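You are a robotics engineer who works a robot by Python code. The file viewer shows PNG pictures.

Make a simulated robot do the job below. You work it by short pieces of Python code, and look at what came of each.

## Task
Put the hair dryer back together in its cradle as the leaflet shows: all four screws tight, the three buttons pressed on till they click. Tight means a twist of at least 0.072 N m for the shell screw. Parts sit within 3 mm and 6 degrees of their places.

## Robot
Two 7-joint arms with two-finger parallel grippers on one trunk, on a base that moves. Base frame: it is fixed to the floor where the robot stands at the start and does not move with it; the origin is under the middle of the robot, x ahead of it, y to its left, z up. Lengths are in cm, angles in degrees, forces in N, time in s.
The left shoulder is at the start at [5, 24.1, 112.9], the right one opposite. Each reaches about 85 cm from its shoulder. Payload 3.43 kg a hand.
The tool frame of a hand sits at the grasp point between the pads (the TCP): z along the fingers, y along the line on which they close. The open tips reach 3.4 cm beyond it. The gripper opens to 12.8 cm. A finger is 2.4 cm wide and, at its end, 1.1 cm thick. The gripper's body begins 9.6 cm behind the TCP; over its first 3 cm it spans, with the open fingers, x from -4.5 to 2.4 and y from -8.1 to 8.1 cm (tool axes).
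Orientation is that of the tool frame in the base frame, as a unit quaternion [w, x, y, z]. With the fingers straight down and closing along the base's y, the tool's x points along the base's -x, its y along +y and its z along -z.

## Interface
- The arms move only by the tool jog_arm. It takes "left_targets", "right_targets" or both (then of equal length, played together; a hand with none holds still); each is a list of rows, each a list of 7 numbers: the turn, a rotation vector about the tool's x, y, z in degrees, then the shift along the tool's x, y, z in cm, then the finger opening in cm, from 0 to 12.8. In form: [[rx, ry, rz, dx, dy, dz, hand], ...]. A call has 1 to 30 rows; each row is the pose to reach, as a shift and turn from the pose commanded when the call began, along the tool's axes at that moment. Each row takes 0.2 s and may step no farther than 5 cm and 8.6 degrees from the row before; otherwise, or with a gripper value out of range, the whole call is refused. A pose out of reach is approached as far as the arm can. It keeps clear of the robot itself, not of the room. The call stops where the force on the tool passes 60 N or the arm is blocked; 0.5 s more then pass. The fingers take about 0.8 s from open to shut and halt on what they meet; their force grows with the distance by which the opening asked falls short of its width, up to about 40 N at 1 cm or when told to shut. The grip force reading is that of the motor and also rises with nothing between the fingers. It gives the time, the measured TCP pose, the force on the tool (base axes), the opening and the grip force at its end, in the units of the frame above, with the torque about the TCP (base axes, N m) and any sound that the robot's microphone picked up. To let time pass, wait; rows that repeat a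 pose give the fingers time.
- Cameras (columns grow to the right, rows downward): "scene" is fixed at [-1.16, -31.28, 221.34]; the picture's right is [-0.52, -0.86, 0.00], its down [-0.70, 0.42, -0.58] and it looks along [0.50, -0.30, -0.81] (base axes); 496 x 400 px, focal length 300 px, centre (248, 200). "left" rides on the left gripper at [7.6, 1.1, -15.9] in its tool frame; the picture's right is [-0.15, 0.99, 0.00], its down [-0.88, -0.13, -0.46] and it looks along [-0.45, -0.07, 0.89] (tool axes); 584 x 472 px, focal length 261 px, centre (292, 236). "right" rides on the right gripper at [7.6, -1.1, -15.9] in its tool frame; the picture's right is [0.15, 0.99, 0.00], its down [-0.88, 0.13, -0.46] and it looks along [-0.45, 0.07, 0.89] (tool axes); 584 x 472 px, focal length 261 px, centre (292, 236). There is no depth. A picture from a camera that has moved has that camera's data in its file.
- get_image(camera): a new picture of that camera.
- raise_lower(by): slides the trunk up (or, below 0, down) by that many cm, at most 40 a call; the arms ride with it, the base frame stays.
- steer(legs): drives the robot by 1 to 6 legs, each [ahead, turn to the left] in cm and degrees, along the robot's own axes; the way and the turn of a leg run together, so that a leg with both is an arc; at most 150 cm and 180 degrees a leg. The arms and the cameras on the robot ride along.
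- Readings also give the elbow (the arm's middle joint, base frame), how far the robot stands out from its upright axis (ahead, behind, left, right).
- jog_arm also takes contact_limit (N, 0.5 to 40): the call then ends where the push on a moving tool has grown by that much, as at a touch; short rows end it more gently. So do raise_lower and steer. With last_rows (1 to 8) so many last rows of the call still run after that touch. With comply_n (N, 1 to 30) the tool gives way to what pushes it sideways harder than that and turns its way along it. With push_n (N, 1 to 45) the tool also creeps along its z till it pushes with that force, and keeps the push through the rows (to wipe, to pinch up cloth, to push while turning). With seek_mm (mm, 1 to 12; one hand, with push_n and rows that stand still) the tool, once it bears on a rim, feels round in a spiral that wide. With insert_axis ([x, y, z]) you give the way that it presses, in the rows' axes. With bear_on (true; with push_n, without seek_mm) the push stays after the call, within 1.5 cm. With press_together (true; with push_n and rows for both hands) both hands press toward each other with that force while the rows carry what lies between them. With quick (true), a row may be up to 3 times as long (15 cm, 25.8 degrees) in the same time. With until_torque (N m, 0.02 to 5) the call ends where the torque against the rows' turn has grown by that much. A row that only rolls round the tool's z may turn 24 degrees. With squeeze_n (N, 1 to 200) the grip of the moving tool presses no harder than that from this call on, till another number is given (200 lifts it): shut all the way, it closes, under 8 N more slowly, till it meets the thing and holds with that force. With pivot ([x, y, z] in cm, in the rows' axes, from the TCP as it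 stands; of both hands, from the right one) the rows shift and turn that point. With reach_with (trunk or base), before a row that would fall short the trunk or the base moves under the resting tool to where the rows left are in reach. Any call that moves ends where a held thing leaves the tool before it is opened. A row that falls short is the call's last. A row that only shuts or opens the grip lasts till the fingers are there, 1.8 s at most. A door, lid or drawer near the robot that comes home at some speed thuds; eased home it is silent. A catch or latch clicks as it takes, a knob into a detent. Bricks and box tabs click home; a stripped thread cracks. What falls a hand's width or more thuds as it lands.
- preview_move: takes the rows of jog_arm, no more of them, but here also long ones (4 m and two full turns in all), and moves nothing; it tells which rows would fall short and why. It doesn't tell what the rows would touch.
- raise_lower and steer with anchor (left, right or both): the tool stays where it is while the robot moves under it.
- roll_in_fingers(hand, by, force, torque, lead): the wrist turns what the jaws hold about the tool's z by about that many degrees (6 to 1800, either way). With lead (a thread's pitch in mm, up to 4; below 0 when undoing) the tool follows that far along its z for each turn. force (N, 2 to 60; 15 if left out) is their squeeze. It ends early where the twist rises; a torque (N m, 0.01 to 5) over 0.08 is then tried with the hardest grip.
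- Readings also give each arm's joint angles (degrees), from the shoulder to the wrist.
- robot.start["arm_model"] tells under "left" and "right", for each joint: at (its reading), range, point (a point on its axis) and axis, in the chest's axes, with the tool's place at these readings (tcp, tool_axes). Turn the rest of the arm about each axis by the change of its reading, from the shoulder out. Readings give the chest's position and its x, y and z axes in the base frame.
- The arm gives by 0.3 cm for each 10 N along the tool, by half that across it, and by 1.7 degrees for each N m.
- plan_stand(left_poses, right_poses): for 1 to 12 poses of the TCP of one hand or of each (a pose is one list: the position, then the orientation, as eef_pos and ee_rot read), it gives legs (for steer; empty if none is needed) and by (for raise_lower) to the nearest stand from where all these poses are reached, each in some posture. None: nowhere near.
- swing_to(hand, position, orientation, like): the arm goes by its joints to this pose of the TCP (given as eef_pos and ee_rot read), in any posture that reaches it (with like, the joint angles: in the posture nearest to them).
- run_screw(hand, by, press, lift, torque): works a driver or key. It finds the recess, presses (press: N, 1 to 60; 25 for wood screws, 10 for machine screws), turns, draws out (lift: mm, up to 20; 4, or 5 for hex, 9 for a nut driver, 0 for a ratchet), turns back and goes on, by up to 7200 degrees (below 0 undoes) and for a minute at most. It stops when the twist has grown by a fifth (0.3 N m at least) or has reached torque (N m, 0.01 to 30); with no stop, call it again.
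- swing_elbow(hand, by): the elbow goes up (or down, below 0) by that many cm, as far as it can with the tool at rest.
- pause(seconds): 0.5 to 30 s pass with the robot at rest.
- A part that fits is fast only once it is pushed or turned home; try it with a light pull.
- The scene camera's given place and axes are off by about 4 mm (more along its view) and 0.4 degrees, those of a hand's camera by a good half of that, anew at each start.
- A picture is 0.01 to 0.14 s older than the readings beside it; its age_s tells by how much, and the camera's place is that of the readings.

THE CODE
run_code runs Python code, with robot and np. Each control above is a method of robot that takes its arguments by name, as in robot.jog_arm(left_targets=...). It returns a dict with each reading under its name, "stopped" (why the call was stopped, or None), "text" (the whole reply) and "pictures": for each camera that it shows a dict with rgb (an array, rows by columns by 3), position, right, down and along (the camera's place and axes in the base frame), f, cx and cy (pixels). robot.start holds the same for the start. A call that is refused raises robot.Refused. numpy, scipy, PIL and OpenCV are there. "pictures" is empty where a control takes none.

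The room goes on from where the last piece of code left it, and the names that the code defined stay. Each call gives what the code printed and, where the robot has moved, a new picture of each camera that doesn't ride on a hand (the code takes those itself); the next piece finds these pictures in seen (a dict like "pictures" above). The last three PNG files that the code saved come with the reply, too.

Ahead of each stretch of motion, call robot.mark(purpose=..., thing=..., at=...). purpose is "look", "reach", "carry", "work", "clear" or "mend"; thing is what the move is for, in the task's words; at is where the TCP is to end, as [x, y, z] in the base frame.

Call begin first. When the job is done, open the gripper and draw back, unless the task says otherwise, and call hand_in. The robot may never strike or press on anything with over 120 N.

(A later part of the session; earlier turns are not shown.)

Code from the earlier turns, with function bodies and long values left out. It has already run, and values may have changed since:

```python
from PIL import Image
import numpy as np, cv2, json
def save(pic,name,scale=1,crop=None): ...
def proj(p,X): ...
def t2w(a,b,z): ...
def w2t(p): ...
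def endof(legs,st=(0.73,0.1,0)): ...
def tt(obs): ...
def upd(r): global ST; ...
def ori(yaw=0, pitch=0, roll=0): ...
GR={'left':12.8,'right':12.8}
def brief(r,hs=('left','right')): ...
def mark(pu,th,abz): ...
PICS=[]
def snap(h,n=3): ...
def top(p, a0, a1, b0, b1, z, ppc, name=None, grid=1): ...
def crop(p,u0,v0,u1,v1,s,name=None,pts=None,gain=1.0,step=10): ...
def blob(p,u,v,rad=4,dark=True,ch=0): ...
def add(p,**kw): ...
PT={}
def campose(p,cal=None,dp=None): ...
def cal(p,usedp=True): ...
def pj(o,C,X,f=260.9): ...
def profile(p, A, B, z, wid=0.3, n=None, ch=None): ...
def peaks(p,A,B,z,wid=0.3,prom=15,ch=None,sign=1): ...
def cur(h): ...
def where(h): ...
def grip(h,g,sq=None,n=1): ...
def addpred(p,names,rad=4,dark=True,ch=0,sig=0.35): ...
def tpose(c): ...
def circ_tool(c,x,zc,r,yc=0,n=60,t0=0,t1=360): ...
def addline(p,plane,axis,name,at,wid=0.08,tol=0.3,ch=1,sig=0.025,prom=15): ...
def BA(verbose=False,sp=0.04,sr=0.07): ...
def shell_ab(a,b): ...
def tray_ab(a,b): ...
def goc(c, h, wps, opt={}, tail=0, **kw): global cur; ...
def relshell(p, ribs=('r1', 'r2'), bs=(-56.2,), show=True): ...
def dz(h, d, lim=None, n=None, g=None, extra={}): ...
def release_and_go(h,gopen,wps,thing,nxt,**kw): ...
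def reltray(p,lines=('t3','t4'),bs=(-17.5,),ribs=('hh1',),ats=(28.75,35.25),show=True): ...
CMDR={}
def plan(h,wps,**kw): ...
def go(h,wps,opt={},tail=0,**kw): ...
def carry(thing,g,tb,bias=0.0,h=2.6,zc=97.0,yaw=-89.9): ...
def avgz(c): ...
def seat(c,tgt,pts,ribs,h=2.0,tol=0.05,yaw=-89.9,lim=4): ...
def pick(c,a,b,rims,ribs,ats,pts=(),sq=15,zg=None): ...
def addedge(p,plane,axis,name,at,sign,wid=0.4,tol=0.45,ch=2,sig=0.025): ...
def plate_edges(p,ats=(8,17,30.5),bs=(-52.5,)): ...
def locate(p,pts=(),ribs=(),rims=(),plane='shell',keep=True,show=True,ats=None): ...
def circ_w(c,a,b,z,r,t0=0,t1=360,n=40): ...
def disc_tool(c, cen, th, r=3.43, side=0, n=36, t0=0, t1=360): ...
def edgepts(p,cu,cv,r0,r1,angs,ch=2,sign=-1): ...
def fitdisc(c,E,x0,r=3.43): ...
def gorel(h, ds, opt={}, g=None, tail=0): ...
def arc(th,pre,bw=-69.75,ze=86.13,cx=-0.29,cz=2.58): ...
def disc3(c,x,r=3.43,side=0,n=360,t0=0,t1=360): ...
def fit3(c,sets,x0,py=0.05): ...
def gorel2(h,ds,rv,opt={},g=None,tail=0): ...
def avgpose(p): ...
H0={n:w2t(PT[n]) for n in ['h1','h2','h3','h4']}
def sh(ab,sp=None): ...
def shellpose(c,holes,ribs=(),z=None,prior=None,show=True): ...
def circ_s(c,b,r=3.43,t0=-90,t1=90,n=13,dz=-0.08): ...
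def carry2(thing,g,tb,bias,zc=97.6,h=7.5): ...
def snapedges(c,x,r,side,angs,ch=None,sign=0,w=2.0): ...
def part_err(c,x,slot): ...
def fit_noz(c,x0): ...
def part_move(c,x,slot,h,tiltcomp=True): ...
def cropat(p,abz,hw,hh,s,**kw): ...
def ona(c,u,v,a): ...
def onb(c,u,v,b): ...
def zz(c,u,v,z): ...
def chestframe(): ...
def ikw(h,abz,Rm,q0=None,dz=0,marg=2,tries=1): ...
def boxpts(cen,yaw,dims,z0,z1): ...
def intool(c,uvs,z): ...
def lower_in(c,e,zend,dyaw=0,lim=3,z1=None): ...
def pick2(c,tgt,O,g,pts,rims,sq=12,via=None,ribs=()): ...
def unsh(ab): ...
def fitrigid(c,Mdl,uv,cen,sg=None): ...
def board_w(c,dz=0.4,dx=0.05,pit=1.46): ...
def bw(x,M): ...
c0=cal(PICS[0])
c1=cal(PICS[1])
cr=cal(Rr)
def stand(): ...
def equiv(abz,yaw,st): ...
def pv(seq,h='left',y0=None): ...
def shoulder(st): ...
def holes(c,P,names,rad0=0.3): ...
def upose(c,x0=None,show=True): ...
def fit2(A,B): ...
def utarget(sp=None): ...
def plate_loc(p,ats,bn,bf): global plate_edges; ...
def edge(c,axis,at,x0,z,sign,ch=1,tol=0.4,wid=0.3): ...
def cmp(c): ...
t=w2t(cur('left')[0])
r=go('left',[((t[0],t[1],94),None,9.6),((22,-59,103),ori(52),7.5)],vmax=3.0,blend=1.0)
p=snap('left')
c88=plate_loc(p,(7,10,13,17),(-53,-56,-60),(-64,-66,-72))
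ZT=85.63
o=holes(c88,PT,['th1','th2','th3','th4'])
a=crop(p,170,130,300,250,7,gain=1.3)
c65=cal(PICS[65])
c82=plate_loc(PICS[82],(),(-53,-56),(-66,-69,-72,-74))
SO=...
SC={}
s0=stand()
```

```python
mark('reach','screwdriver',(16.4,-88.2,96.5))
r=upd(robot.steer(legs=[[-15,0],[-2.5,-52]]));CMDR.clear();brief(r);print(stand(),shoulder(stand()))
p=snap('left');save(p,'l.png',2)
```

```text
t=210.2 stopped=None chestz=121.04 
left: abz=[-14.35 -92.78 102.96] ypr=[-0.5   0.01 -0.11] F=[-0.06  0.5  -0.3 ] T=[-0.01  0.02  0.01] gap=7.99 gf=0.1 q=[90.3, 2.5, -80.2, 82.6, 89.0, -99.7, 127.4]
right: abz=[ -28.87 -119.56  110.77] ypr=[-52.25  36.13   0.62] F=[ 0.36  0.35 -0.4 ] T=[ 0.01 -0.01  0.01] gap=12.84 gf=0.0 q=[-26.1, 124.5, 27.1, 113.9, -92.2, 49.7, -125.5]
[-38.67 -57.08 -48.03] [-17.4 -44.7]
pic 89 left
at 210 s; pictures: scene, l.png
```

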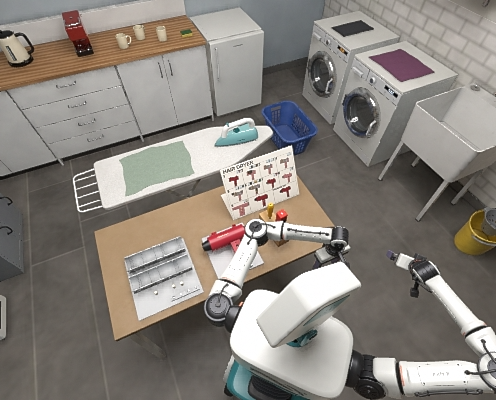

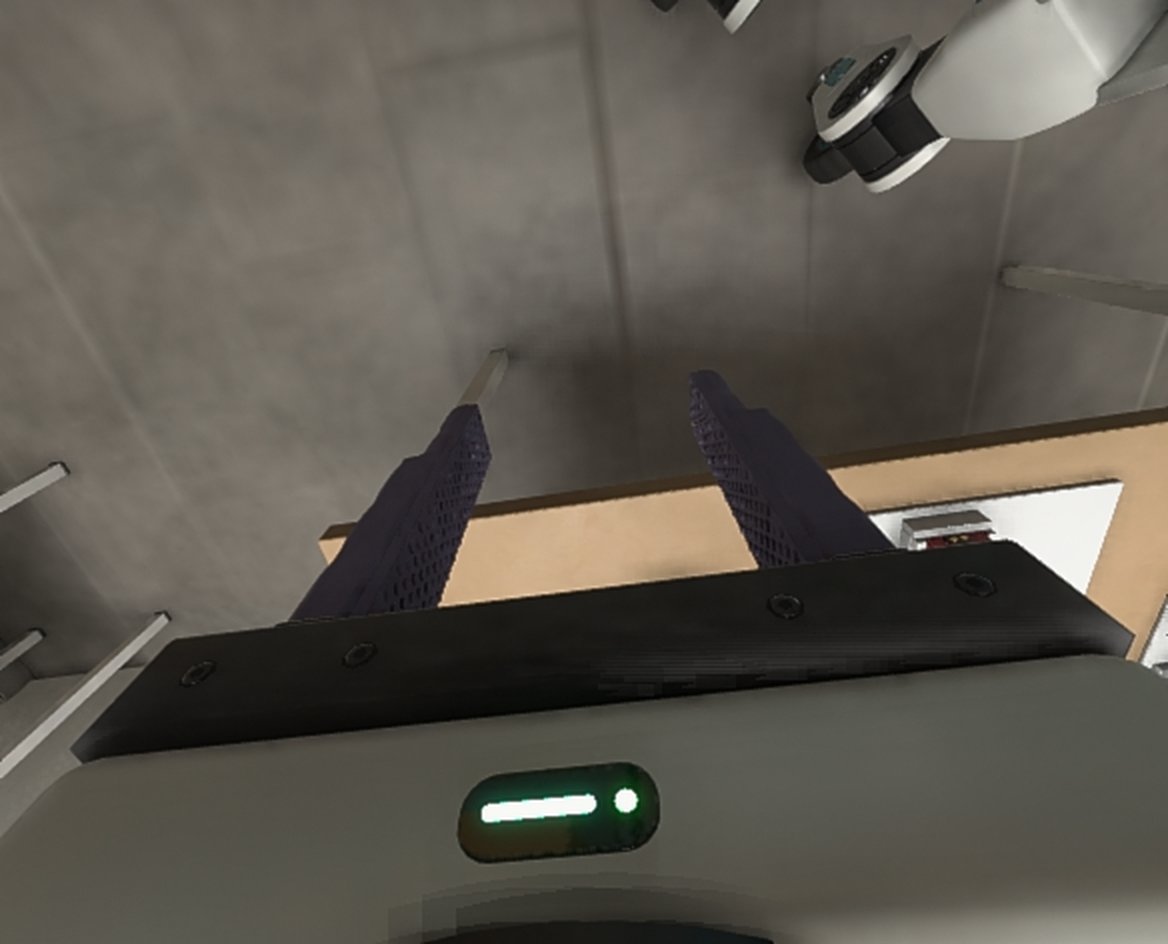

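```python
r=go('left',[((0,-90.5,106.5),ori(0),8),((14.5,-88.3,107),ori(0),8)],vmax=3.5,blend=3)
p=snap('left');save(p,'l.png',2);c90=avgpose(p);print(tpose(c90));crop(p,230,130,360,290,6,'a.png',gain=1.3) is None
```

```text
t=212.7 stopped=None chestz=120.79 left joints allow a turn about the tool's z of: [250.0, -90.0]
left: abz=[ 14.49 -88.4  107.06] ypr=[-0.27  0.11  0.01] F=[-0.22  0.17 -0.1 ] T=[ 0.   -0.01 -0.05] gap=7.99 gf=0.1 q=[94.6, 22.4, -77.9, 57.6, 86.0, -104.0, 82.8]
pic 90 left
(array([ 14.48, -88.42, 107.14]), array([-0.28,  0.09, -0.04]))
at 213 s; pictures: scene, l.png, a.png
```

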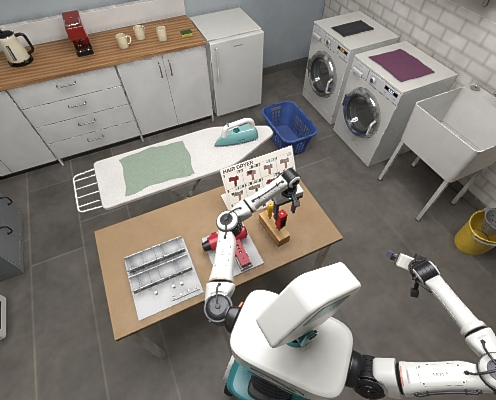

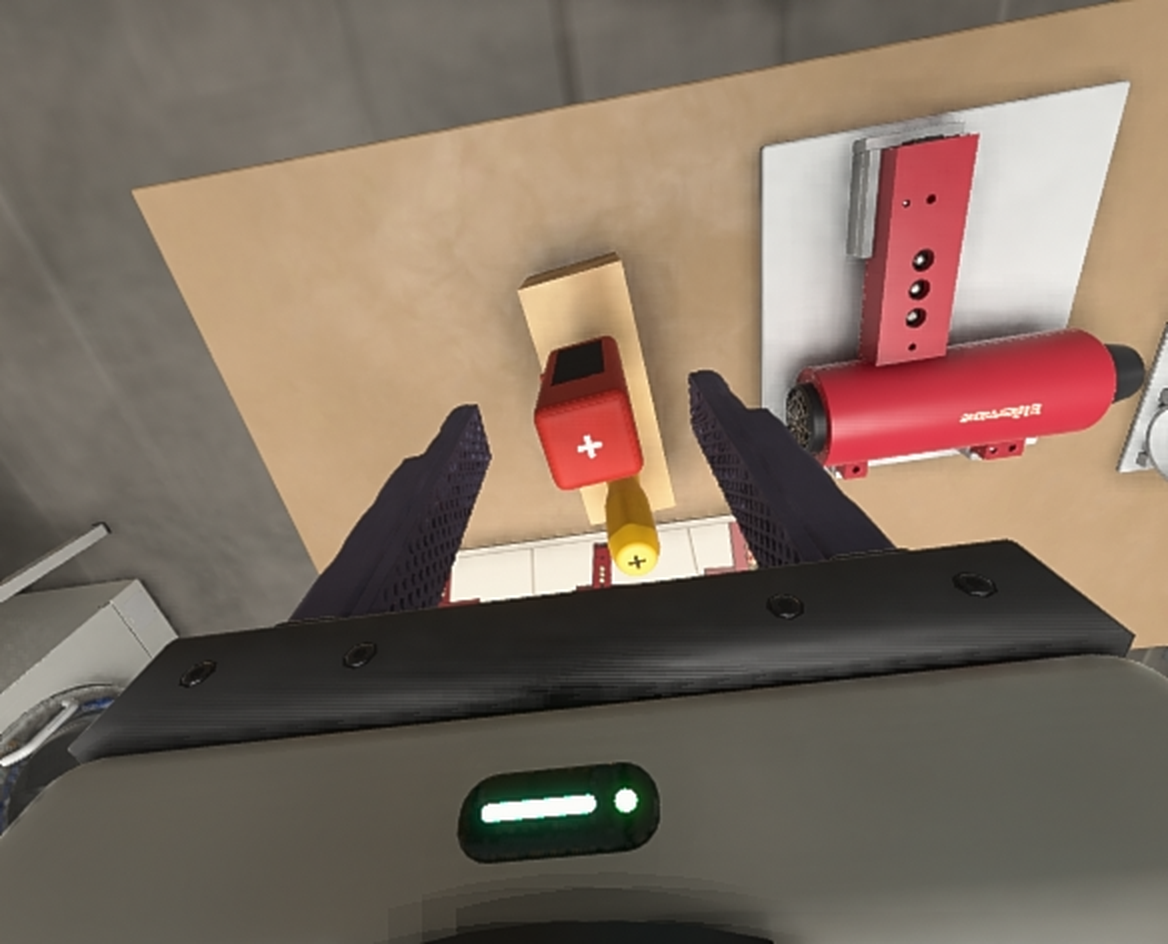

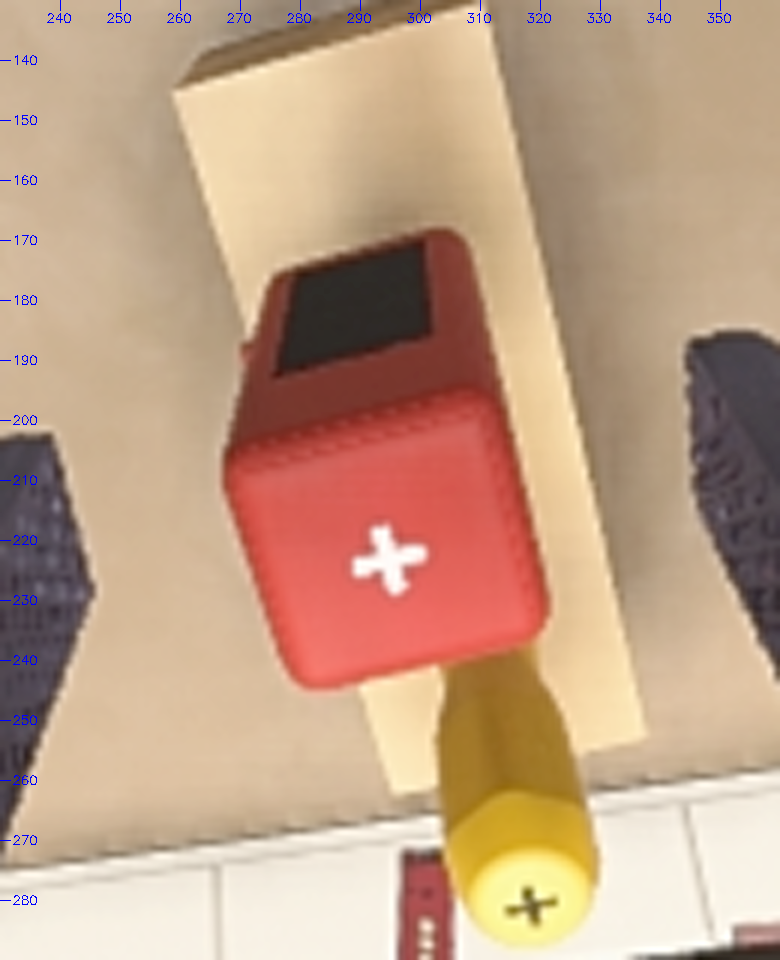

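```python
c90=locate(p,['th1','th2'],keep=False)
u,v=blob(p,294.9,223.2,9,False,2);u1,v1=blob(PICS[1],355.3,140.6,8,False,2);print(u,v,u1,v1)
X,e=tt([(c90,u,v),(c1,u1,v1)]);print(X,e,w2t(c90['position']),w2t(c1['position']))
print('block corners',tt([(c90,311.5,129),(c1,363,92.5)]),tt([(c90,259,145.3),(c1,316.3,89)]),tt([(c90,296,262.5),(c1,305.5,208.8)]))
zt=X[2]
a=top(c90,11,21,-93,-84,zt,80);b=top(c1,11,21,-93,-84,zt,80)
Image.fromarray(np.hstack([a,b])).save('a.png')
for z in (92,93,94): print(z,zz(c90,278,174.6,z),zz(c90,300.8,169.6,z))
for z in (97,98,99): print(z,zz(c90,275.7,192.7,z),zz(c90,302.3,185.7,z))
```

```text
pic 90 tcp [ 14.47 -88.36 107.16] [-0.27  0.08  0.04] dp [ 0.    0.08 -0.05  0.12 -0.02  0.02] res [0.2, -0.0, 0.8, -0.2]
294.86331193659765 223.36812040877803 355.1932463110101 140.7570942111237
[ 16.44 -88.52 102.25] [(-0.3, -0.2), (0.2, 0.2)] [  7.05 -87.27 122.94] [ 14.07 -95.71 131.49]
block corners (array([ 10.75, -85.23,  85.5 ]), [(-0.0, -0.0), (0.0, 0.0)]) (array([ 11.59, -92.48,  86.28]), [(-0.1, -0.1), (0.1, 0.1)]) (array([ 30.72, -90.33,  86.46]), [(-0.1, -0.1), (0.1, 0.1)])
92 [ 14.5  -90.13  92.  ] [ 14.34 -87.36  92.  ]
93 [ 14.26 -90.04  93.  ] [ 14.1  -87.36  93.  ]
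94 [ 14.02 -89.94  94.  ] [ 13.87 -87.36  94.  ]
97 [ 15.11 -90.24  97.  ] [ 14.8  -87.43  97.  ]
98 [ 14.8  -90.12  98.  ] [ 14.5  -87.42  98.  ]
99 [ 14.49 -90.01  99.  ] [ 14.2  -87.41  99.  ]
at 213 s; pictures: a.png
```

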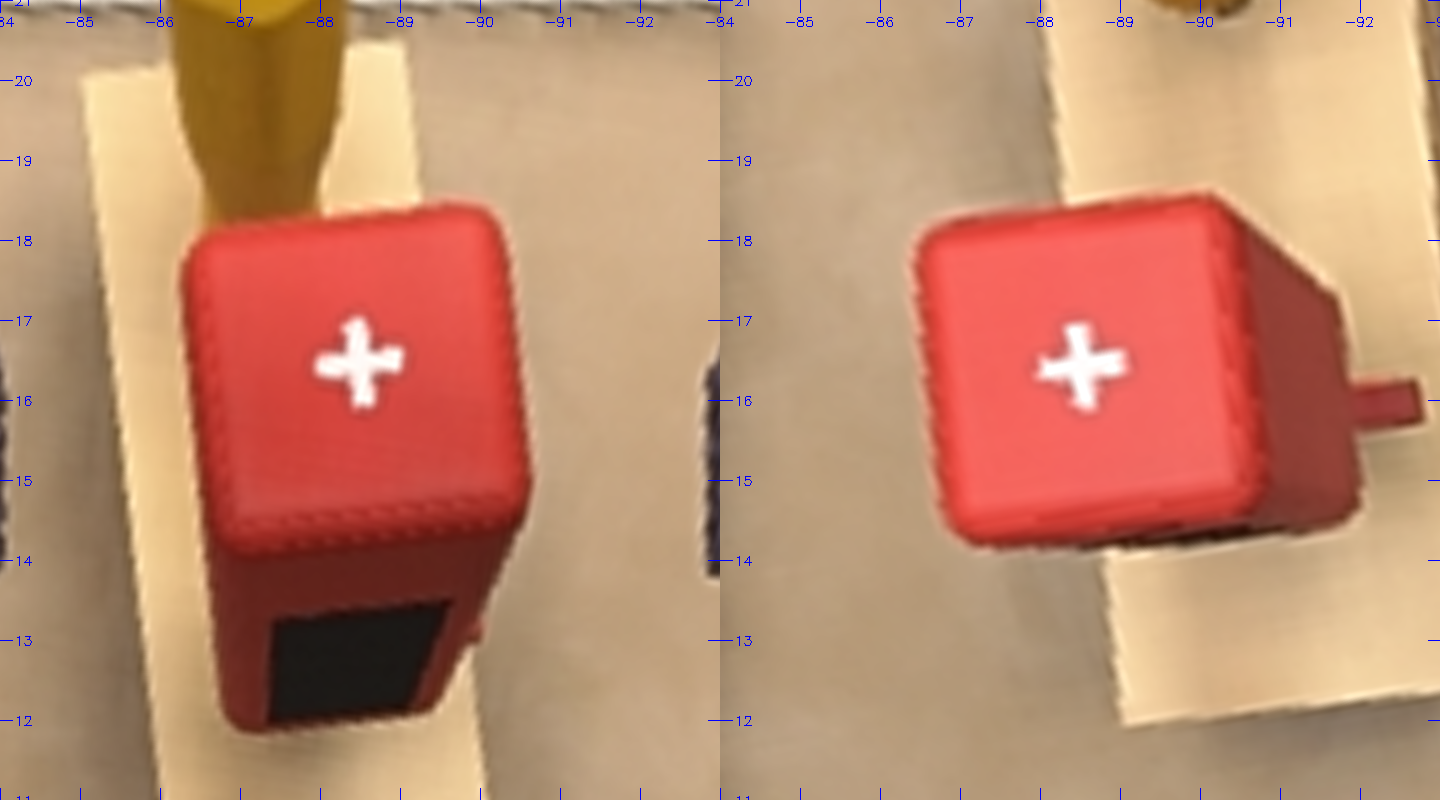

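```python
PT['dtop']=t2w(16.44,-88.52,102.25)
print('bar end',tt([(c90,271,188.8),(c1,317.3,131.8)]))
r=goc(c90,'left',[((16.44,-88.5,104.5),ori(6.4),6.6),((16.44,-88.5,96.2),ori(6.4),6.2)],vmax=2.2,blend=1.2,tail=1)
p=snap('left');save(p,'l.png',2);c91=locate(p,['th1','th2'],keep=False)
u2,v2=blob(p,*proj(c91,PT['dtop']),20,False,2);print(u2,v2,tt([(c90,u,v),(c91,u2,v2)]),tt([(c90,u,v),(c91,u2,v2),(c1,u1,v1)]))
```

```text
bar end (array([ 17.06, -91.5 ,  89.23]), [(1.3, 1.0), (-0.7, -1.3)])
t=214.4 stopped=None chestz=121.02 left joints allow a turn about the tool's z of: [250.0, -80.0]
left: abz=[ 16.51 -88.56  95.93] ypr=[ 6.38 -0.    0.  ] F=[-1.1  -0.04 -0.1 ] T=[ 0.02  0.03 -0.01] gap=6.21 gf=0.0 q=[84.2, 23.2, -80.6, 55.9, 81.5, -92.9, 86.3]
pic 91 left
pic 91 tcp [ 16.44 -88.46  96.01] [6.43 0.   0.12] dp [ 0.02  0.12  0.08  0.1   0.03 -0.04] res [-0.0, 0.2, 1.1, -0.1]
293.72329290579836 288.700947001163 (array([ 16.24, -88.46, 102.75]), [(0.0, -0.0), (-0.1, 0.0)]) (array([ 16.42, -88.51, 102.43]), [(-0.2, 0.4), (-1.0, -1.2), (0.6, 0.3)])
at 214 s; pictures: scene, l.png
```

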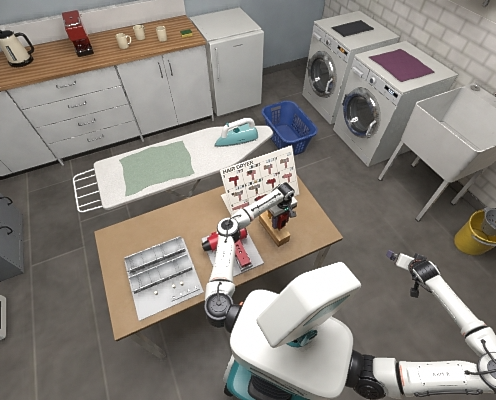

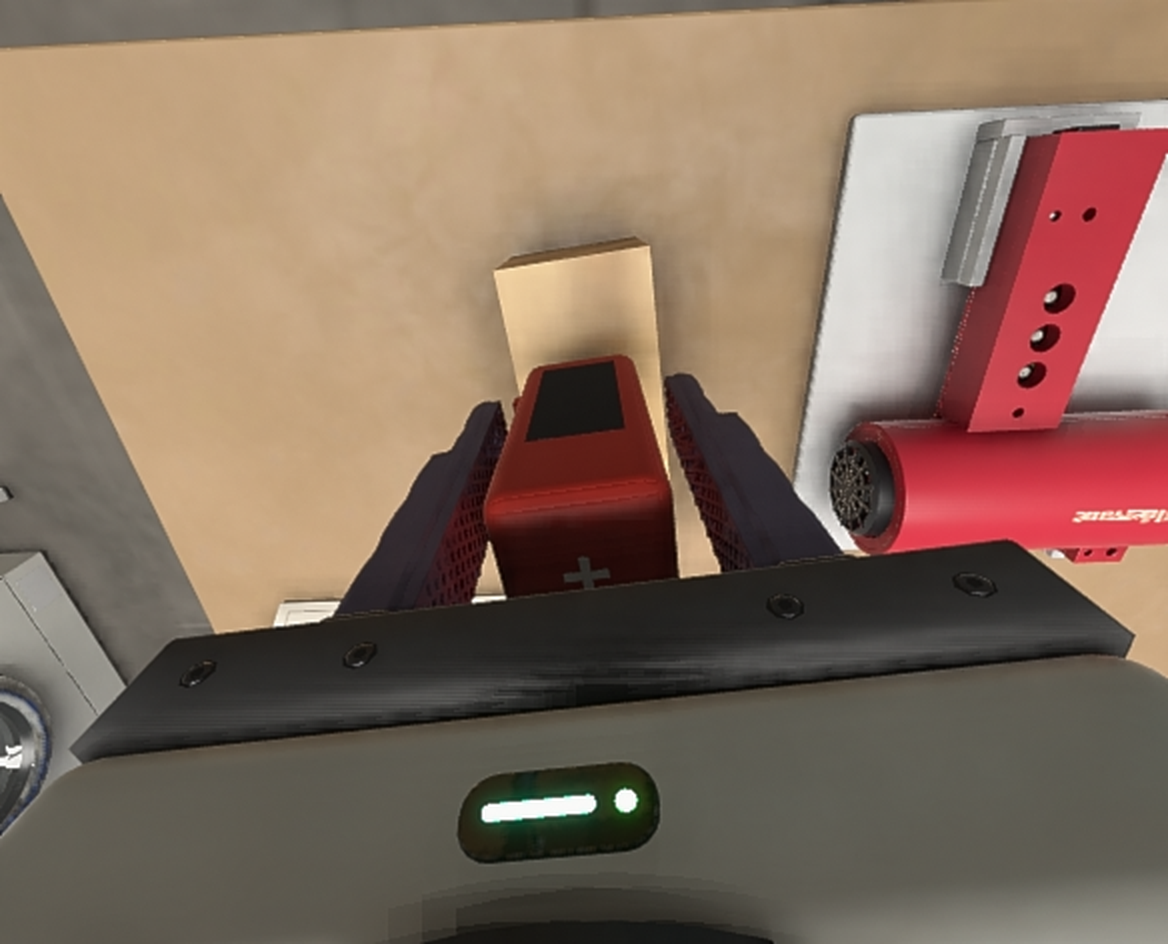

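```python
a=crop(p,240,165,340,235,10,gain=1.8);b=crop(PICS[90],255,155,355,225,10,gain=1.5)
Image.fromarray(np.vstack([a,b])).save('a.png')
print(tt([(c90,278,174.6),(c91,272,184.5)]),tt([(c90,300.8,169.6),(c91,305.5,180.3)]))
print('pad top',tt([(c90,275.7,192.7),(c91,262.7,220.5)]),tt([(c90,302.3,185.7),(c91,312,214)]))
print('block',tt([(c90,311.5,129),(c91,325.3,123)]),tt([(c90,259,145.3),(c91,247.3,135.5)]))
for z in (89,90,91,92,93): print(z,zz(c91,257.5,200,z),zz(c90,270.5,187.5,z),zz(c1,318.5,126.3,z),zz(c1,318,132,z),'green',zz(c0,10,87,z),zz(c0,10,94,z),zz(cr,16,234,z))
```

```text
(array([ 13.7 , -89.77,  95.32]), [(0.5, -0.1), (-0.8, 0.1)]) (array([ 14.35, -87.39,  92.12]), [(-0.2, 0.3), (0.4, -0.5)])
pad top (array([ 14.24, -89.92,  99.79]), [(-0.1, -0.0), (0.1, 0.0)]) (array([ 14.  , -87.43,  99.71]), [(-0.2, 0.2), (0.4, -0.3)])
block (array([ 10.89, -85.16,  84.73]), [(0.2, 0.4), (-0.2, -0.6)]) (array([ 11.66, -92.53,  85.77]), [(0.0, -0.0), (-0.0, 0.0)])
89 [ 16.9  -91.72  89.  ] [ 16.77 -91.71  89.  ] [ 16.45 -91.31  89.  ] [ 17.25 -91.21  89.  ] green [ 15.54 -87.94  89.  ] [ 16.19 -88.38  89.  ] [ 17.33 -88.56  89.  ]
90 [ 16.55 -91.57  90.  ] [ 16.49 -91.57  90.  ] [ 16.4  -91.42  90.  ] [ 17.17 -91.32  90.  ] green [ 15.7  -87.02  90.  ] [ 16.33 -87.43  90.  ] [ 16.53 -87.56  90.  ]
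91 [ 16.21 -91.41  91.  ] [ 16.2  -91.44  91.  ] [ 16.34 -91.52  91.  ] [ 17.1  -91.42  91.  ] green [ 15.86 -86.09  91.  ] [ 16.47 -86.49  91.  ] [ 15.72 -86.55  91.  ]
92 [ 15.86 -91.26  92.  ] [ 15.92 -91.31  92.  ] [ 16.28 -91.62  92.  ] [ 17.02 -91.53  92.  ] green [ 16.01 -85.16  92.  ] [ 16.61 -85.55  92.  ] [ 14.92 -85.54  92.  ]
93 [ 15.51 -91.11  93.  ] [ 15.63 -91.18  93.  ] [ 16.23 -91.73  93.  ] [ 16.95 -91.64  93.  ] green [ 16.17 -84.23  93.  ] [ 16.75 -84.61  93.  ] [ 14.11 -84.53  93.  ]
at 214 s; pictures: a.png
```

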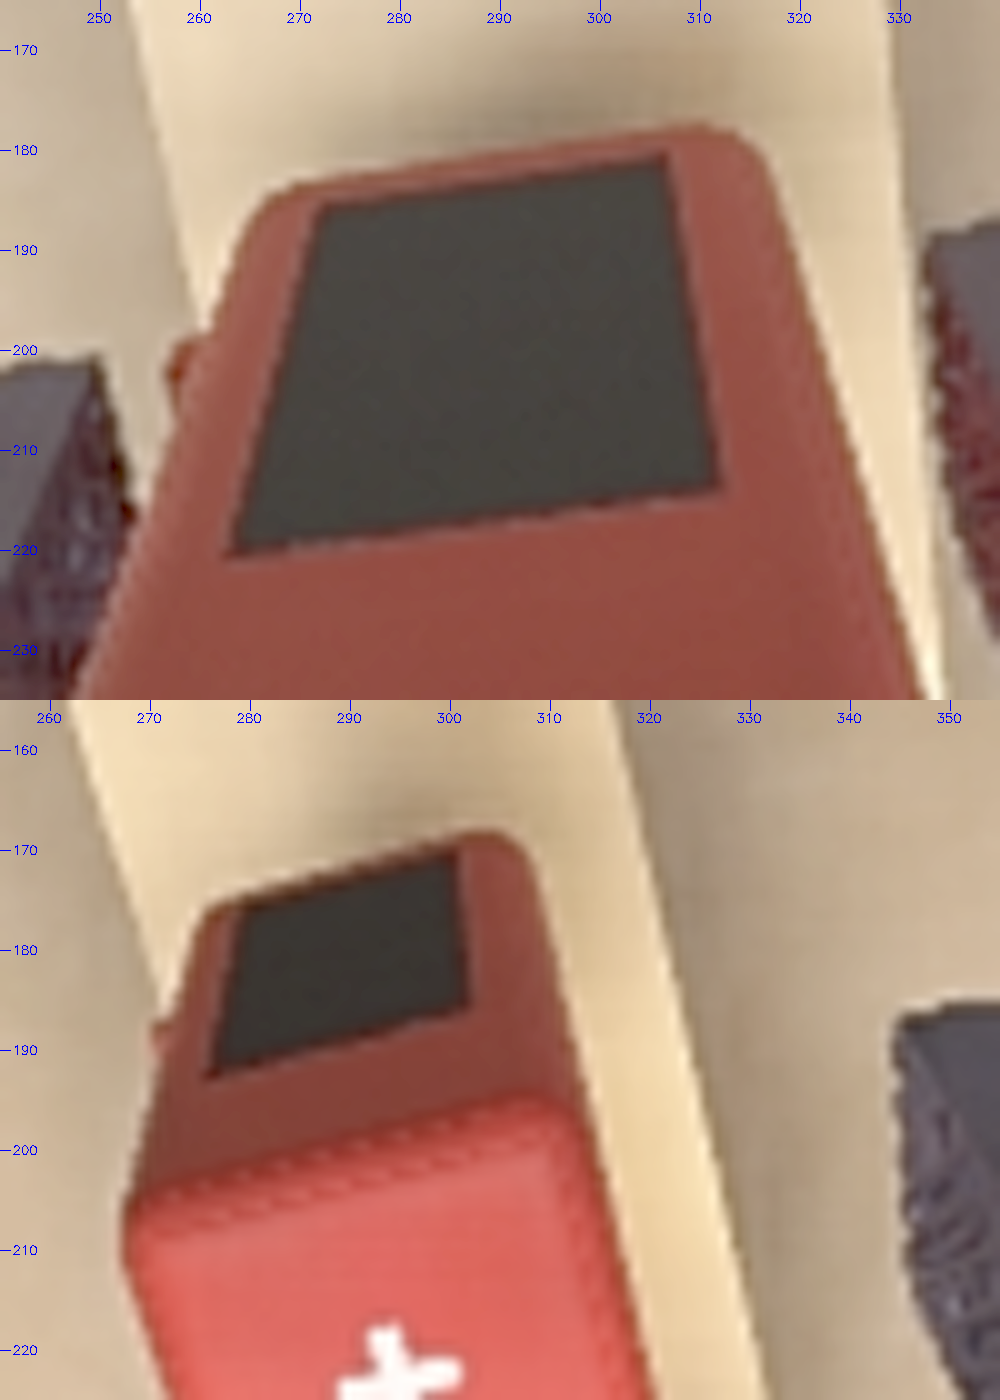

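```python
r=grip('left',0,sq=200)
p=snap('left');c92=locate(p,['th1','th2'],keep=False);DHOME=tpose(c92);print(DHOME)
mark('carry','screwdriver',(7.5,-39.6,99))
r=dz('left',9.5,n=6)
p=snap('left');save(p,'l.png',2);c93=locate(p,['th1','th2'],keep=False)
crop(p,250,130,340,220,10,'a.png',gain=1.5) is None
```

```text
t=215.7 stopped=None chestz=121.02 left joints allow a turn about the tool's z of: [250.0, -80.0]
left: abz=[ 16.47 -88.48  96.07] ypr=[ 6.38 -0.    0.11] F=[0.31 1.55 0.6 ] T=[ 0.17 -0.08 -0.02] gap=4.17 gf=39.7 q=[84.3, 23.1, -80.5, 55.7, 81.6, -93.1, 86.3]
pic 92 left
pic 92 tcp [ 16.41 -88.44  96.1 ] [6.46 0.01 0.18] dp [-0.05  0.08  0.05  0.06  0.07 -0.02] res [-0.3, -0.0, 1.0, -0.4]
(array([ 16.41, -88.44,  96.1 ]), array([6.46, 0.01, 0.18]))
t=217.3 stopped=None chestz=121.1 left joints allow a turn about the tool's z of: [250.0, -80.0]
left: abz=[ 16.57 -88.64 105.43] ypr=[ 6.27 -0.34 -0.12] F=[-0.24 -0.53 -2.8 ] T=[0.02 0.02 0.01] gap=4.17 gf=40.0 q=[93.1, 21.8, -78.3, 53.0, 84.7, -101.8, 85.3]
pic 93 left
pic 93 tcp [ 16.48 -88.58 105.51] [ 6.4  -0.31 -0.01] dp [ 0.02  0.13 -0.    0.14  0.08 -0.09] res [0.3, 0.1, 1.0, -0.5]
at 217 s; pictures: scene, l.png, a.png
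```

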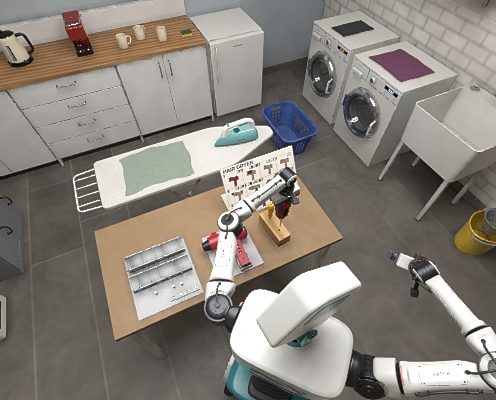

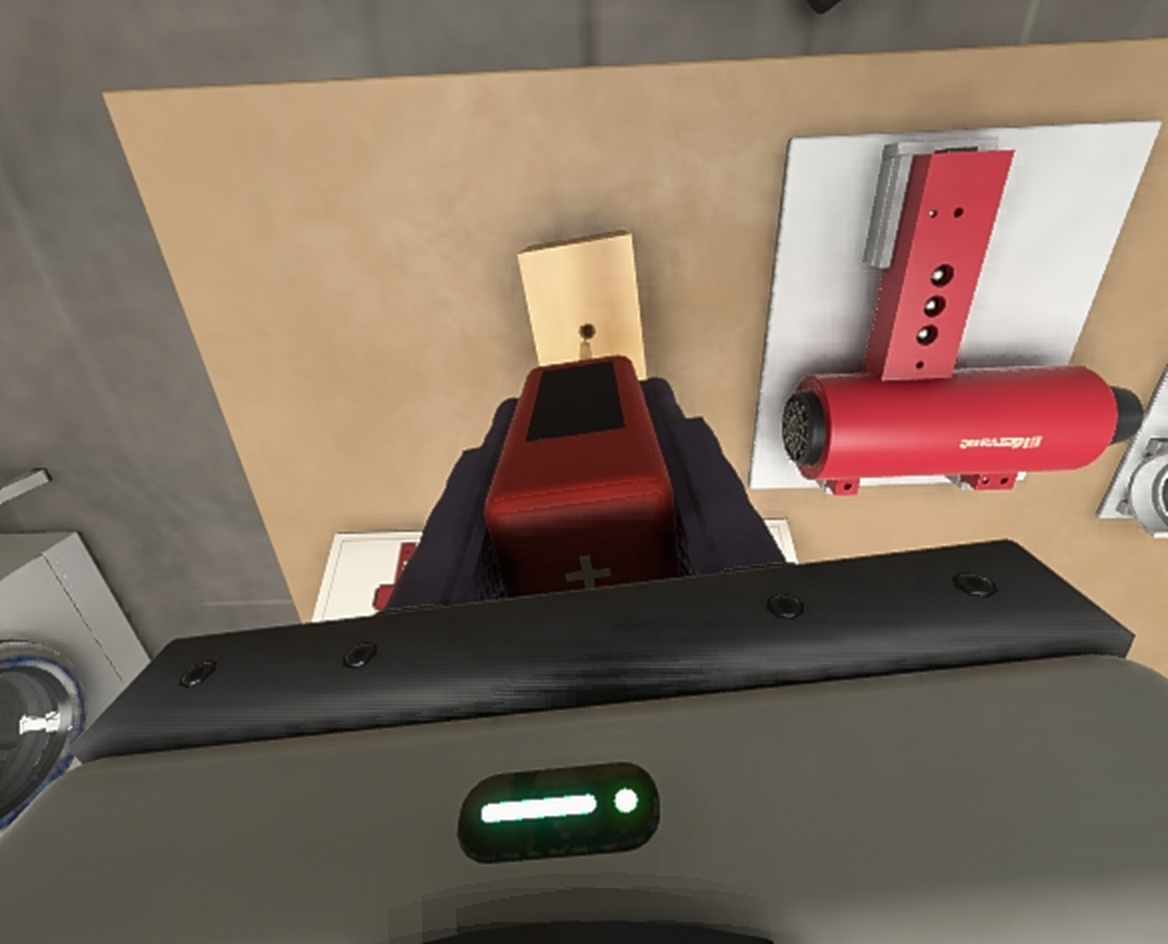

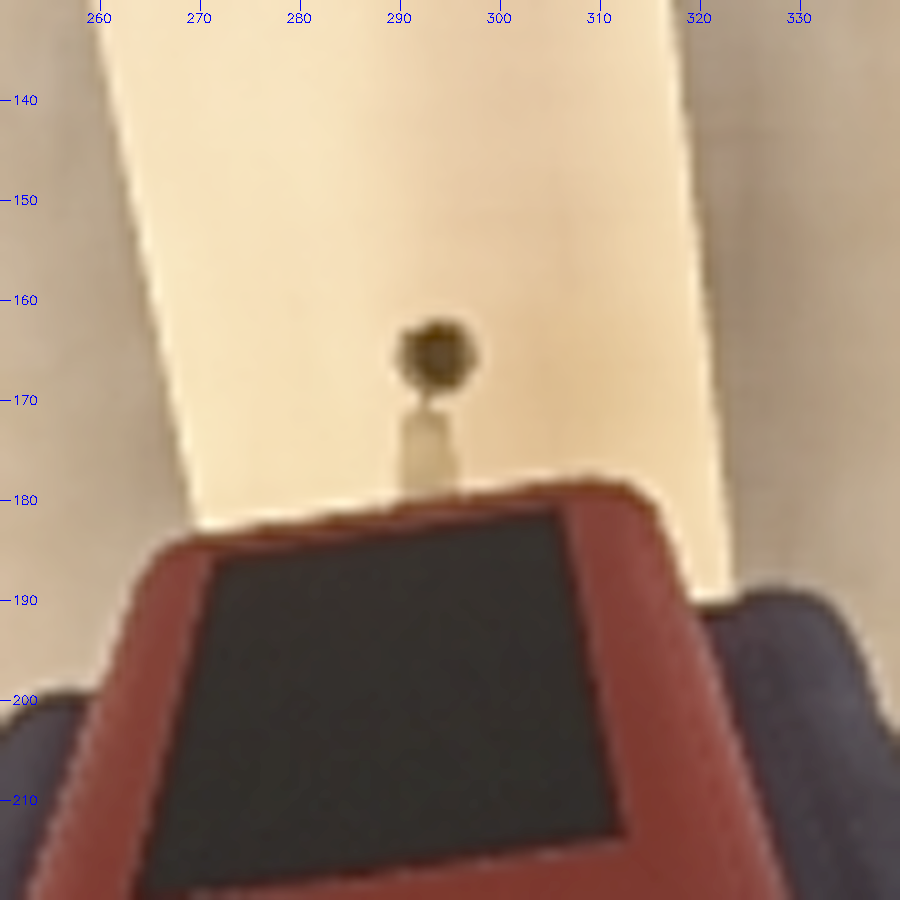

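```python
uh,vh=blob(p,293.8,165.6,6);print(uh,vh,tt([(c93,uh,vh),(c0,26.5,96),(cr,24.8,226.3)]),tt([(c93,uh,vh),(c0,26.5,96)]))
print('block corner',tt([(c0,21,36),(c93,316.3,117),(c91,325.3,123)]))
for z in (14.5,15,15.5,16,16.5): print(z,intool(c93,[(292.6,170.3)],z))
ut,vt=blob(p,293.7,287.5,18,False,2);print('top',ut,vt,[intool(c93,[(ut,vt)],z) for z in (-6.1,-6.3,-6.5)])
for z in (3,3.5,4): print('pad bottom',z,intool(c93,[(271.5,185.7),(306.3,180.6)],z))
for z in (-3.3,-3.6,-3.9): print('pad top',z,intool(c93,[(263,220.5),(312.5,213.7)],z))
s=seen['scene'];u,v=proj(s,t2w(16.45,-88.5,90));print(u,v)
ss=[robot.get_image(camera='scene')['pictures']['scene']['rgb'] for i in range(6)];s=dict(s);s['rgb']=np.mean(ss,0).astype(np.uint8)
crop(s,260,195,305,245,18,'a.png',pts=[proj(s,t2w(16.45,-88.5,z)) for z in (86,88,90,92,94,96)],step=5) is None
g=PICS[93]['rgb'].astype(int);print(g[166:181,287:299,2])
```

```text
293.72655878153256 165.8783232474332 (array([ 16.41, -88.38,  87.19]), [(0.6, 0.5), (-1.1, 0.4), (0.4, -0.6)]) (array([ 16.37, -88.45,  86.95]), [(0.0, -0.1), (0.0, 0.2)])
block corner (array([ 10.76, -85.48,  87.05]), [(-0.1, -0.4), (0.6, 0.5), (-0.9, -0.2)])
14.5 [[ 0.37  0.04 14.5 ]]
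15 [[ 0.25  0.02 15.  ]]
15.5 [[ 0.14  0.01 15.5 ]]
16 [[ 0.02 -0.01 16.  ]]
16.5 [[-0.09 -0.03 16.5 ]]
top 295.38472622478383 295.5345821325649 [array([[-0.72, -0.01, -6.1 ]]), array([[-0.55,  0.01, -6.3 ]]), array([[-0.38,  0.03, -6.5 ]])]
pad bottom 3 [[ 2.15 -1.28  3.  ]
 [ 2.15  1.31  3.  ]]
pad bottom 3.5 [[ 2.01 -1.34  3.5 ]
 [ 2.01  1.31  3.5 ]]
pad bottom 4 [[ 1.87 -1.4   4.  ]
 [ 1.87  1.32  4.  ]]
pad top -3.3 [[ 2.15 -1.28 -3.3 ]
 [ 2.14  1.32 -3.3 ]]
pad top -3.6 [[ 2.27 -1.22 -3.6 ]
 [ 2.27  1.32 -3.6 ]]
pad top -3.9 [[ 2.4  -1.17 -3.9 ]
 [ 2.39  1.31 -3.9 ]]
280.677984474641 226.1353108503196
[[158 160 119  60  30  10  15  18  14  36  72 133]
 [158 159 161  71  55  19   9  13  20  56 125 131]
 [156 154 158 122  70  41  26  24  33  95 134 128]
 [155 153 152 151 146  57  74  96 110 135 128 124]
 [155 153 153 150 135  80 136 142 139 132 125 123]
 [154 154 152 119  90  70  75  93 132 128 123 122]
 [153 154 154  94  85  78  68  76 131 130 122 122]
 [153 155 154  94  92  91  85  78 124 128 122 122]
 [152 154 154 100  98  95  90  84 120 127 124 123]
 [153 156 147 100  96  92  87  82 102 127 124 123]
 [153 156 138  98  94  90  86  82  91 128 126 125]
 [155 159 139  96  88  86  84  87  94 134 134 134]
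 [158 162 144  97  89  87  86  96 106 148 151 152]
 [167 173 155 105  93  81  66  58  46  69  45  43]
 [117 118  64  30  28  27  23  22  17  23  16  18]]
at 217 s; pictures: a.png
```

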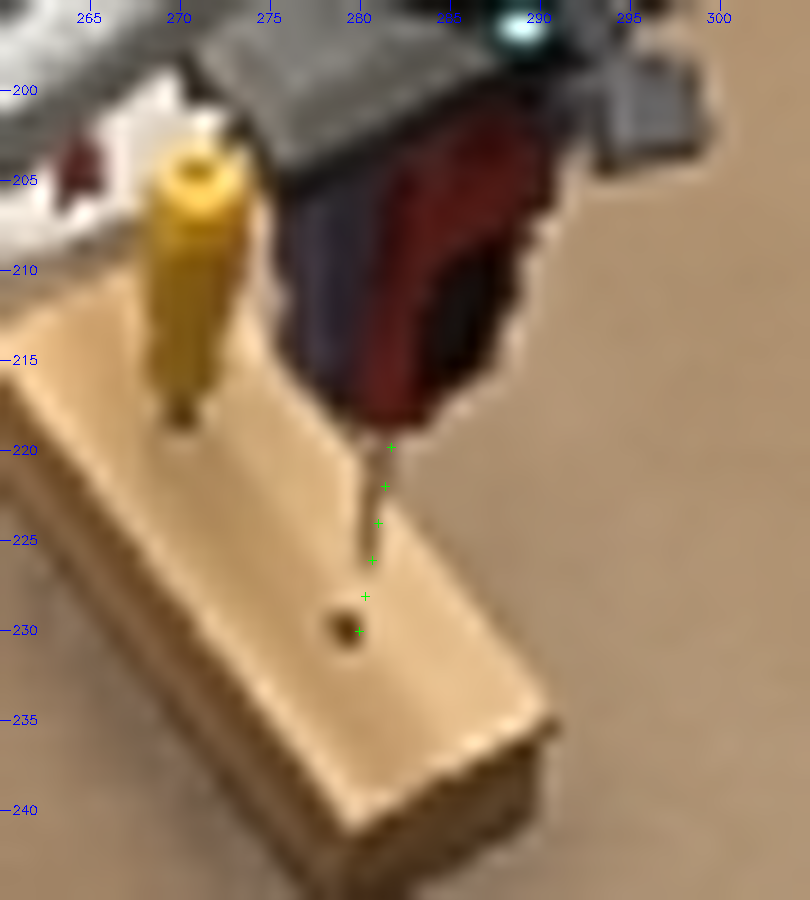

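```python
TIPT=np.array([0.0,-0.01,16.1]);YD=6.4
def tipw(c,T=None): return w2t(c['tcp']+c['Rt']@(TIPT if T is None else T))
SC={1:(7.47,-28.77,82.38),2:(7.48,-32.38,82.38),3:(7.49,-35.99,82.38),4:(7.5,-39.57,82.38)}
mark('reach','screw',(7.5,-39.57,99.1))
r=go('left',[((12,-62,105.5),ori(YD),None),((7.5,-41.5,103),ori(YD),None),((7.5,-39.57,101),ori(YD),None)],vmax=3.5,blend=2.5,tail=1)
p=snap('left');save(p,'l.png',2);c=avgpose(p);print(tpose(c),tipw(c))
crop(p,262,140,342,200,12,'a.png',pts=[proj(c,t2w(*SC[k])) for k in (3,4)]+[proj(c,c['tcp']+c['Rt']@TIPT)]) is None
```

```text
t=221.1 stopped=None chestz=120.71 left joints allow a turn about the tool's z of: [230.0, -100.0]
left: abz=[  7.6  -39.5  101.06] ypr=[6.27 0.11 0.  ] F=[-0.21  0.07 -3.2 ] T=[-0.01 -0.02  0.02] gap=4.17 gf=39.8 q=[88.0, 125.6, -79.6, 136.5, 97.2, -95.2, 65.5]
pic 94 left
(array([  7.54, -39.47, 101.12]), array([6.32, 0.08, 0.03])) [  7.56 -39.47  85.02]
at 221 s; pictures: scene, l.png, a.png
```

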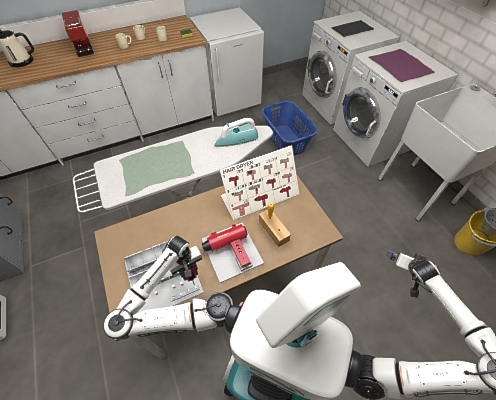

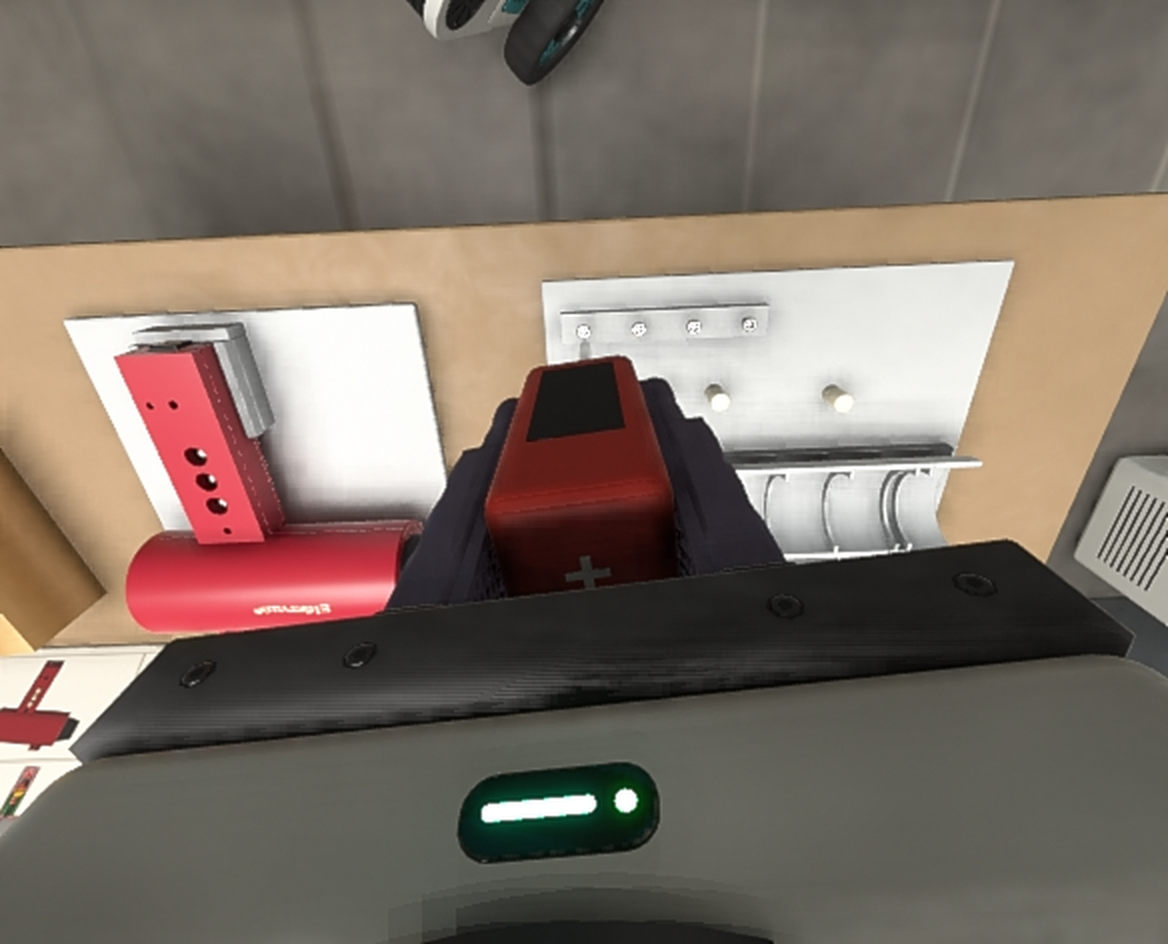

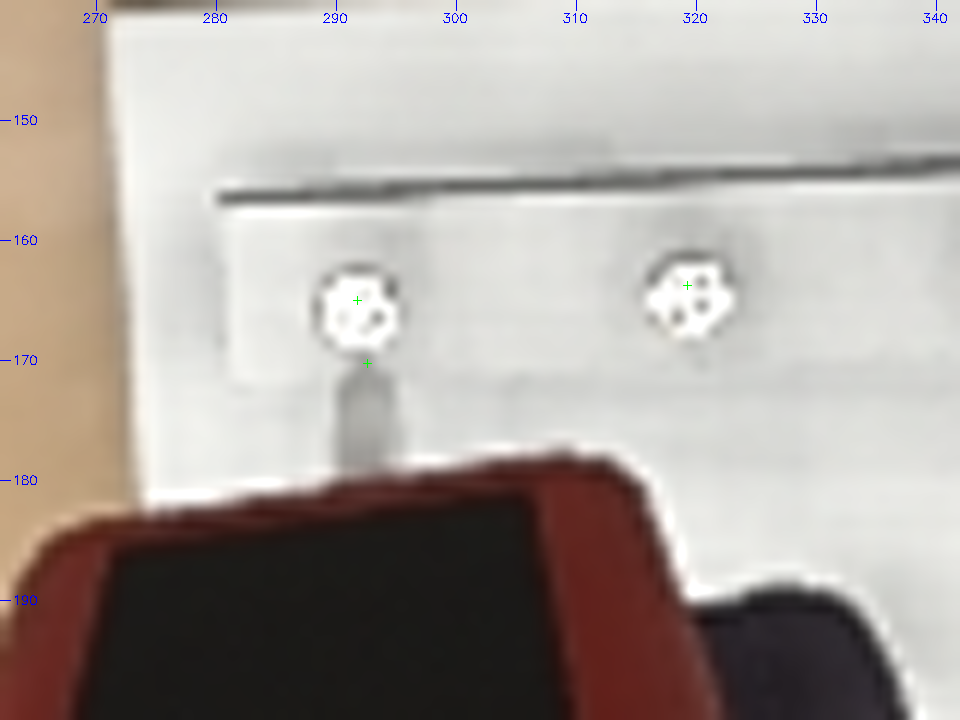

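```python
def headpos(c,k):
    u,v=proj(c,t2w(*SC[k]));u,v=blob(c,u,v+0.5,5.5,False,None);return zz(c,u,v,82.38),(u,v)
def down(c,tgt,T=None,n=4,lim=None,dyaw=0):
    e=np.array(tgt)-tipw(c,T);print('move',e)
    fr=np.sin(np.linspace(0,np.pi/2,n+1)[1:])
    return gorel2('left',[(e[0]*min(1,1.5*f),e[1]*min(1,1.5*f),e[2]*f) for f in fr],(0,0,-dyaw),opt={} if lim is None else dict(contact_limit=lim))
for k in (4,3,2,1): print(k,headpos(c,k))
h=headpos(c,4)[0]
r=down(c,(h[0],h[1],82.38+0.65))
p=snap('left');c=avgpose(p);print(tpose(c),tipw(c),headpos(c,3),headpos(c,2))
crop(p,262,140,342,200,12,'a.png') is None
```

```text
4 (array([  7.63, -39.66,  82.38]), (291.14854111405833, 166.06763925729442))
3 (array([  7.63, -35.95,  82.38]), (319.5881953867028, 164.9138398914518))
2 (array([  7.68, -32.32,  82.38]), (347.43049792531116, 164.16147994467497))
1 (array([  7.62, -28.73,  82.38]), (375.18952524491334, 162.52110022607386))
move [ 0.06 -0.19 -1.99]
t=222.1 stopped=None chestz=120.7 left joints allow a turn about the tool's z of: [230.0, -100.0]
left: abz=[  7.74 -39.68  99.08] ypr=[6.27 0.11 0.12] F=[ 0.74  0.5  -2.7 ] T=[ 0.01 -0.01  0.03] gap=4.17 gf=40.2 q=[86.6, 125.4, -83.6, 136.8, 94.0, -91.2, 65.8]
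pic 95 left
(array([  7.69, -39.67,  99.03]), array([6.34, 0.02, 0.13])) [  7.7  -39.64  82.93] (array([  7.59, -35.91,  82.38]), (322.907570977918, 167.12271293375395)) (array([  7.57, -32.31,  82.38]), (352.19070512820514, 165.79294871794872))
at 222 s; pictures: scene, a.png
```

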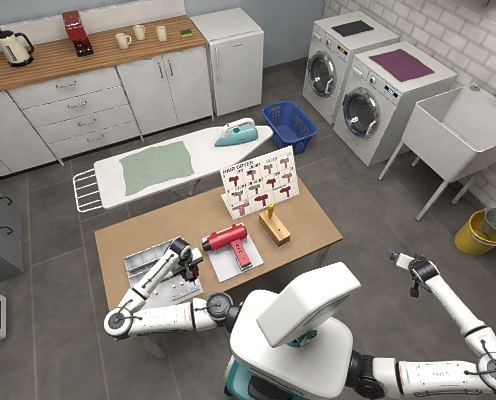

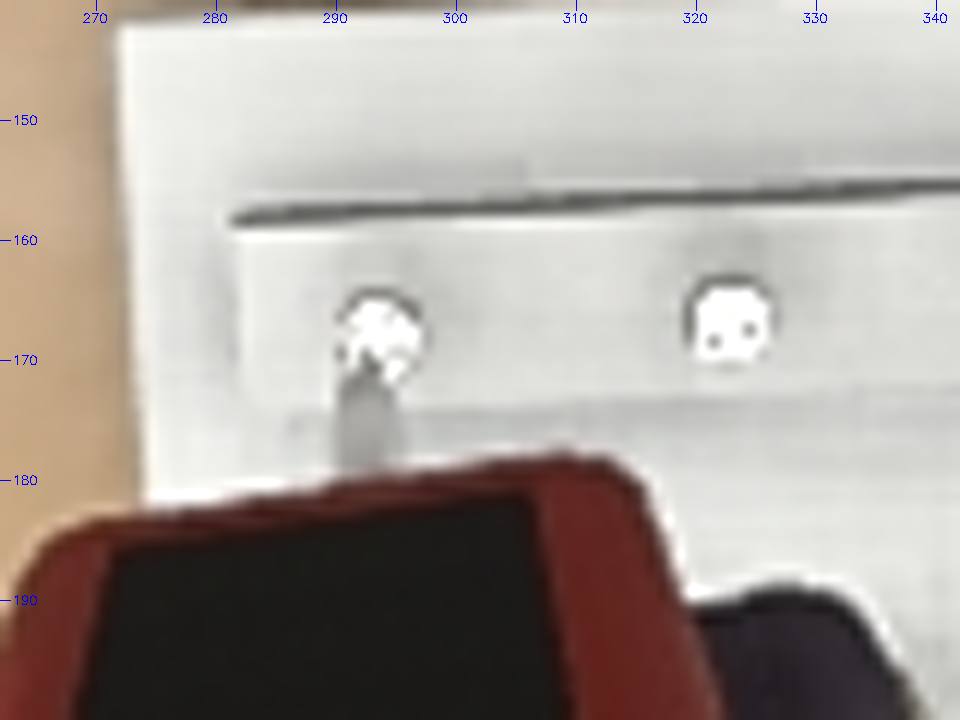

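```python
r=upd(robot.run_screw(hand='left',by=360,press=5,lift=20));CMDR.clear();brief(r,('left',));print(r['text'][:600])
p=snap('left');c=avgpose(p);print(tpose(c),tipw(c))
crop(p,262,140,342,200,12,'a.png') is None
```

```text
t=316.7 stopped=nothing hangs on the bit chestz=120.71 turned: 0.0|stopped: nothing hangs on the bit
left: abz=[  7.61 -39.66 101.7 ] ypr=[-59.52   0.32   0.35] F=[-0.33  0.26 -3.  ] T=[-0.02 -0.   -0.01] gap=4.17 gf=39.8 q=[78.2, 126.9, -72.7, 136.6, 100.1, -89.9, -0.7]
time: 316.7
left_eef_pos: [53.97, -36.05, 101.7]
left_ee_rot: [0.004, 0.549, 0.836, 0.001]
left_wrist_force: [-0.3, 0.3, -3.0]
left_mean force: [0.02, -0.19, -3.18]
left_torque: [-0.02, 0.0, -0.01]
left_finger_gap: 4.17
left_grip_force: 39.8
left_joint angles: [78.2, 126.9, -72.7, 136.6, 100.1, -89.9, -0.7]
left_elbow: [39.55, -9.26, 124.7]
right_eef_pos: [7.95, -110.85, 110.77]
right_ee_rot: [0.272, 0.469, 0.827, -0.15]
right_wrist_force: [-0.2, 0.9, -0.6]
right_mean force: [0.01, 0.12, 0.09]
right_torque: [-0.02, 0.0, 0.03]
right_finger_gap: 12.84
right_grip_force: 0.0
right_joint angles: [-
pic 96 left
(array([  7.54, -39.63, 101.76]), array([-59.5 ,   0.26,   0.37])) [  7.66 -39.65  85.66]
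at 317 s; pictures: scene, a.png
```

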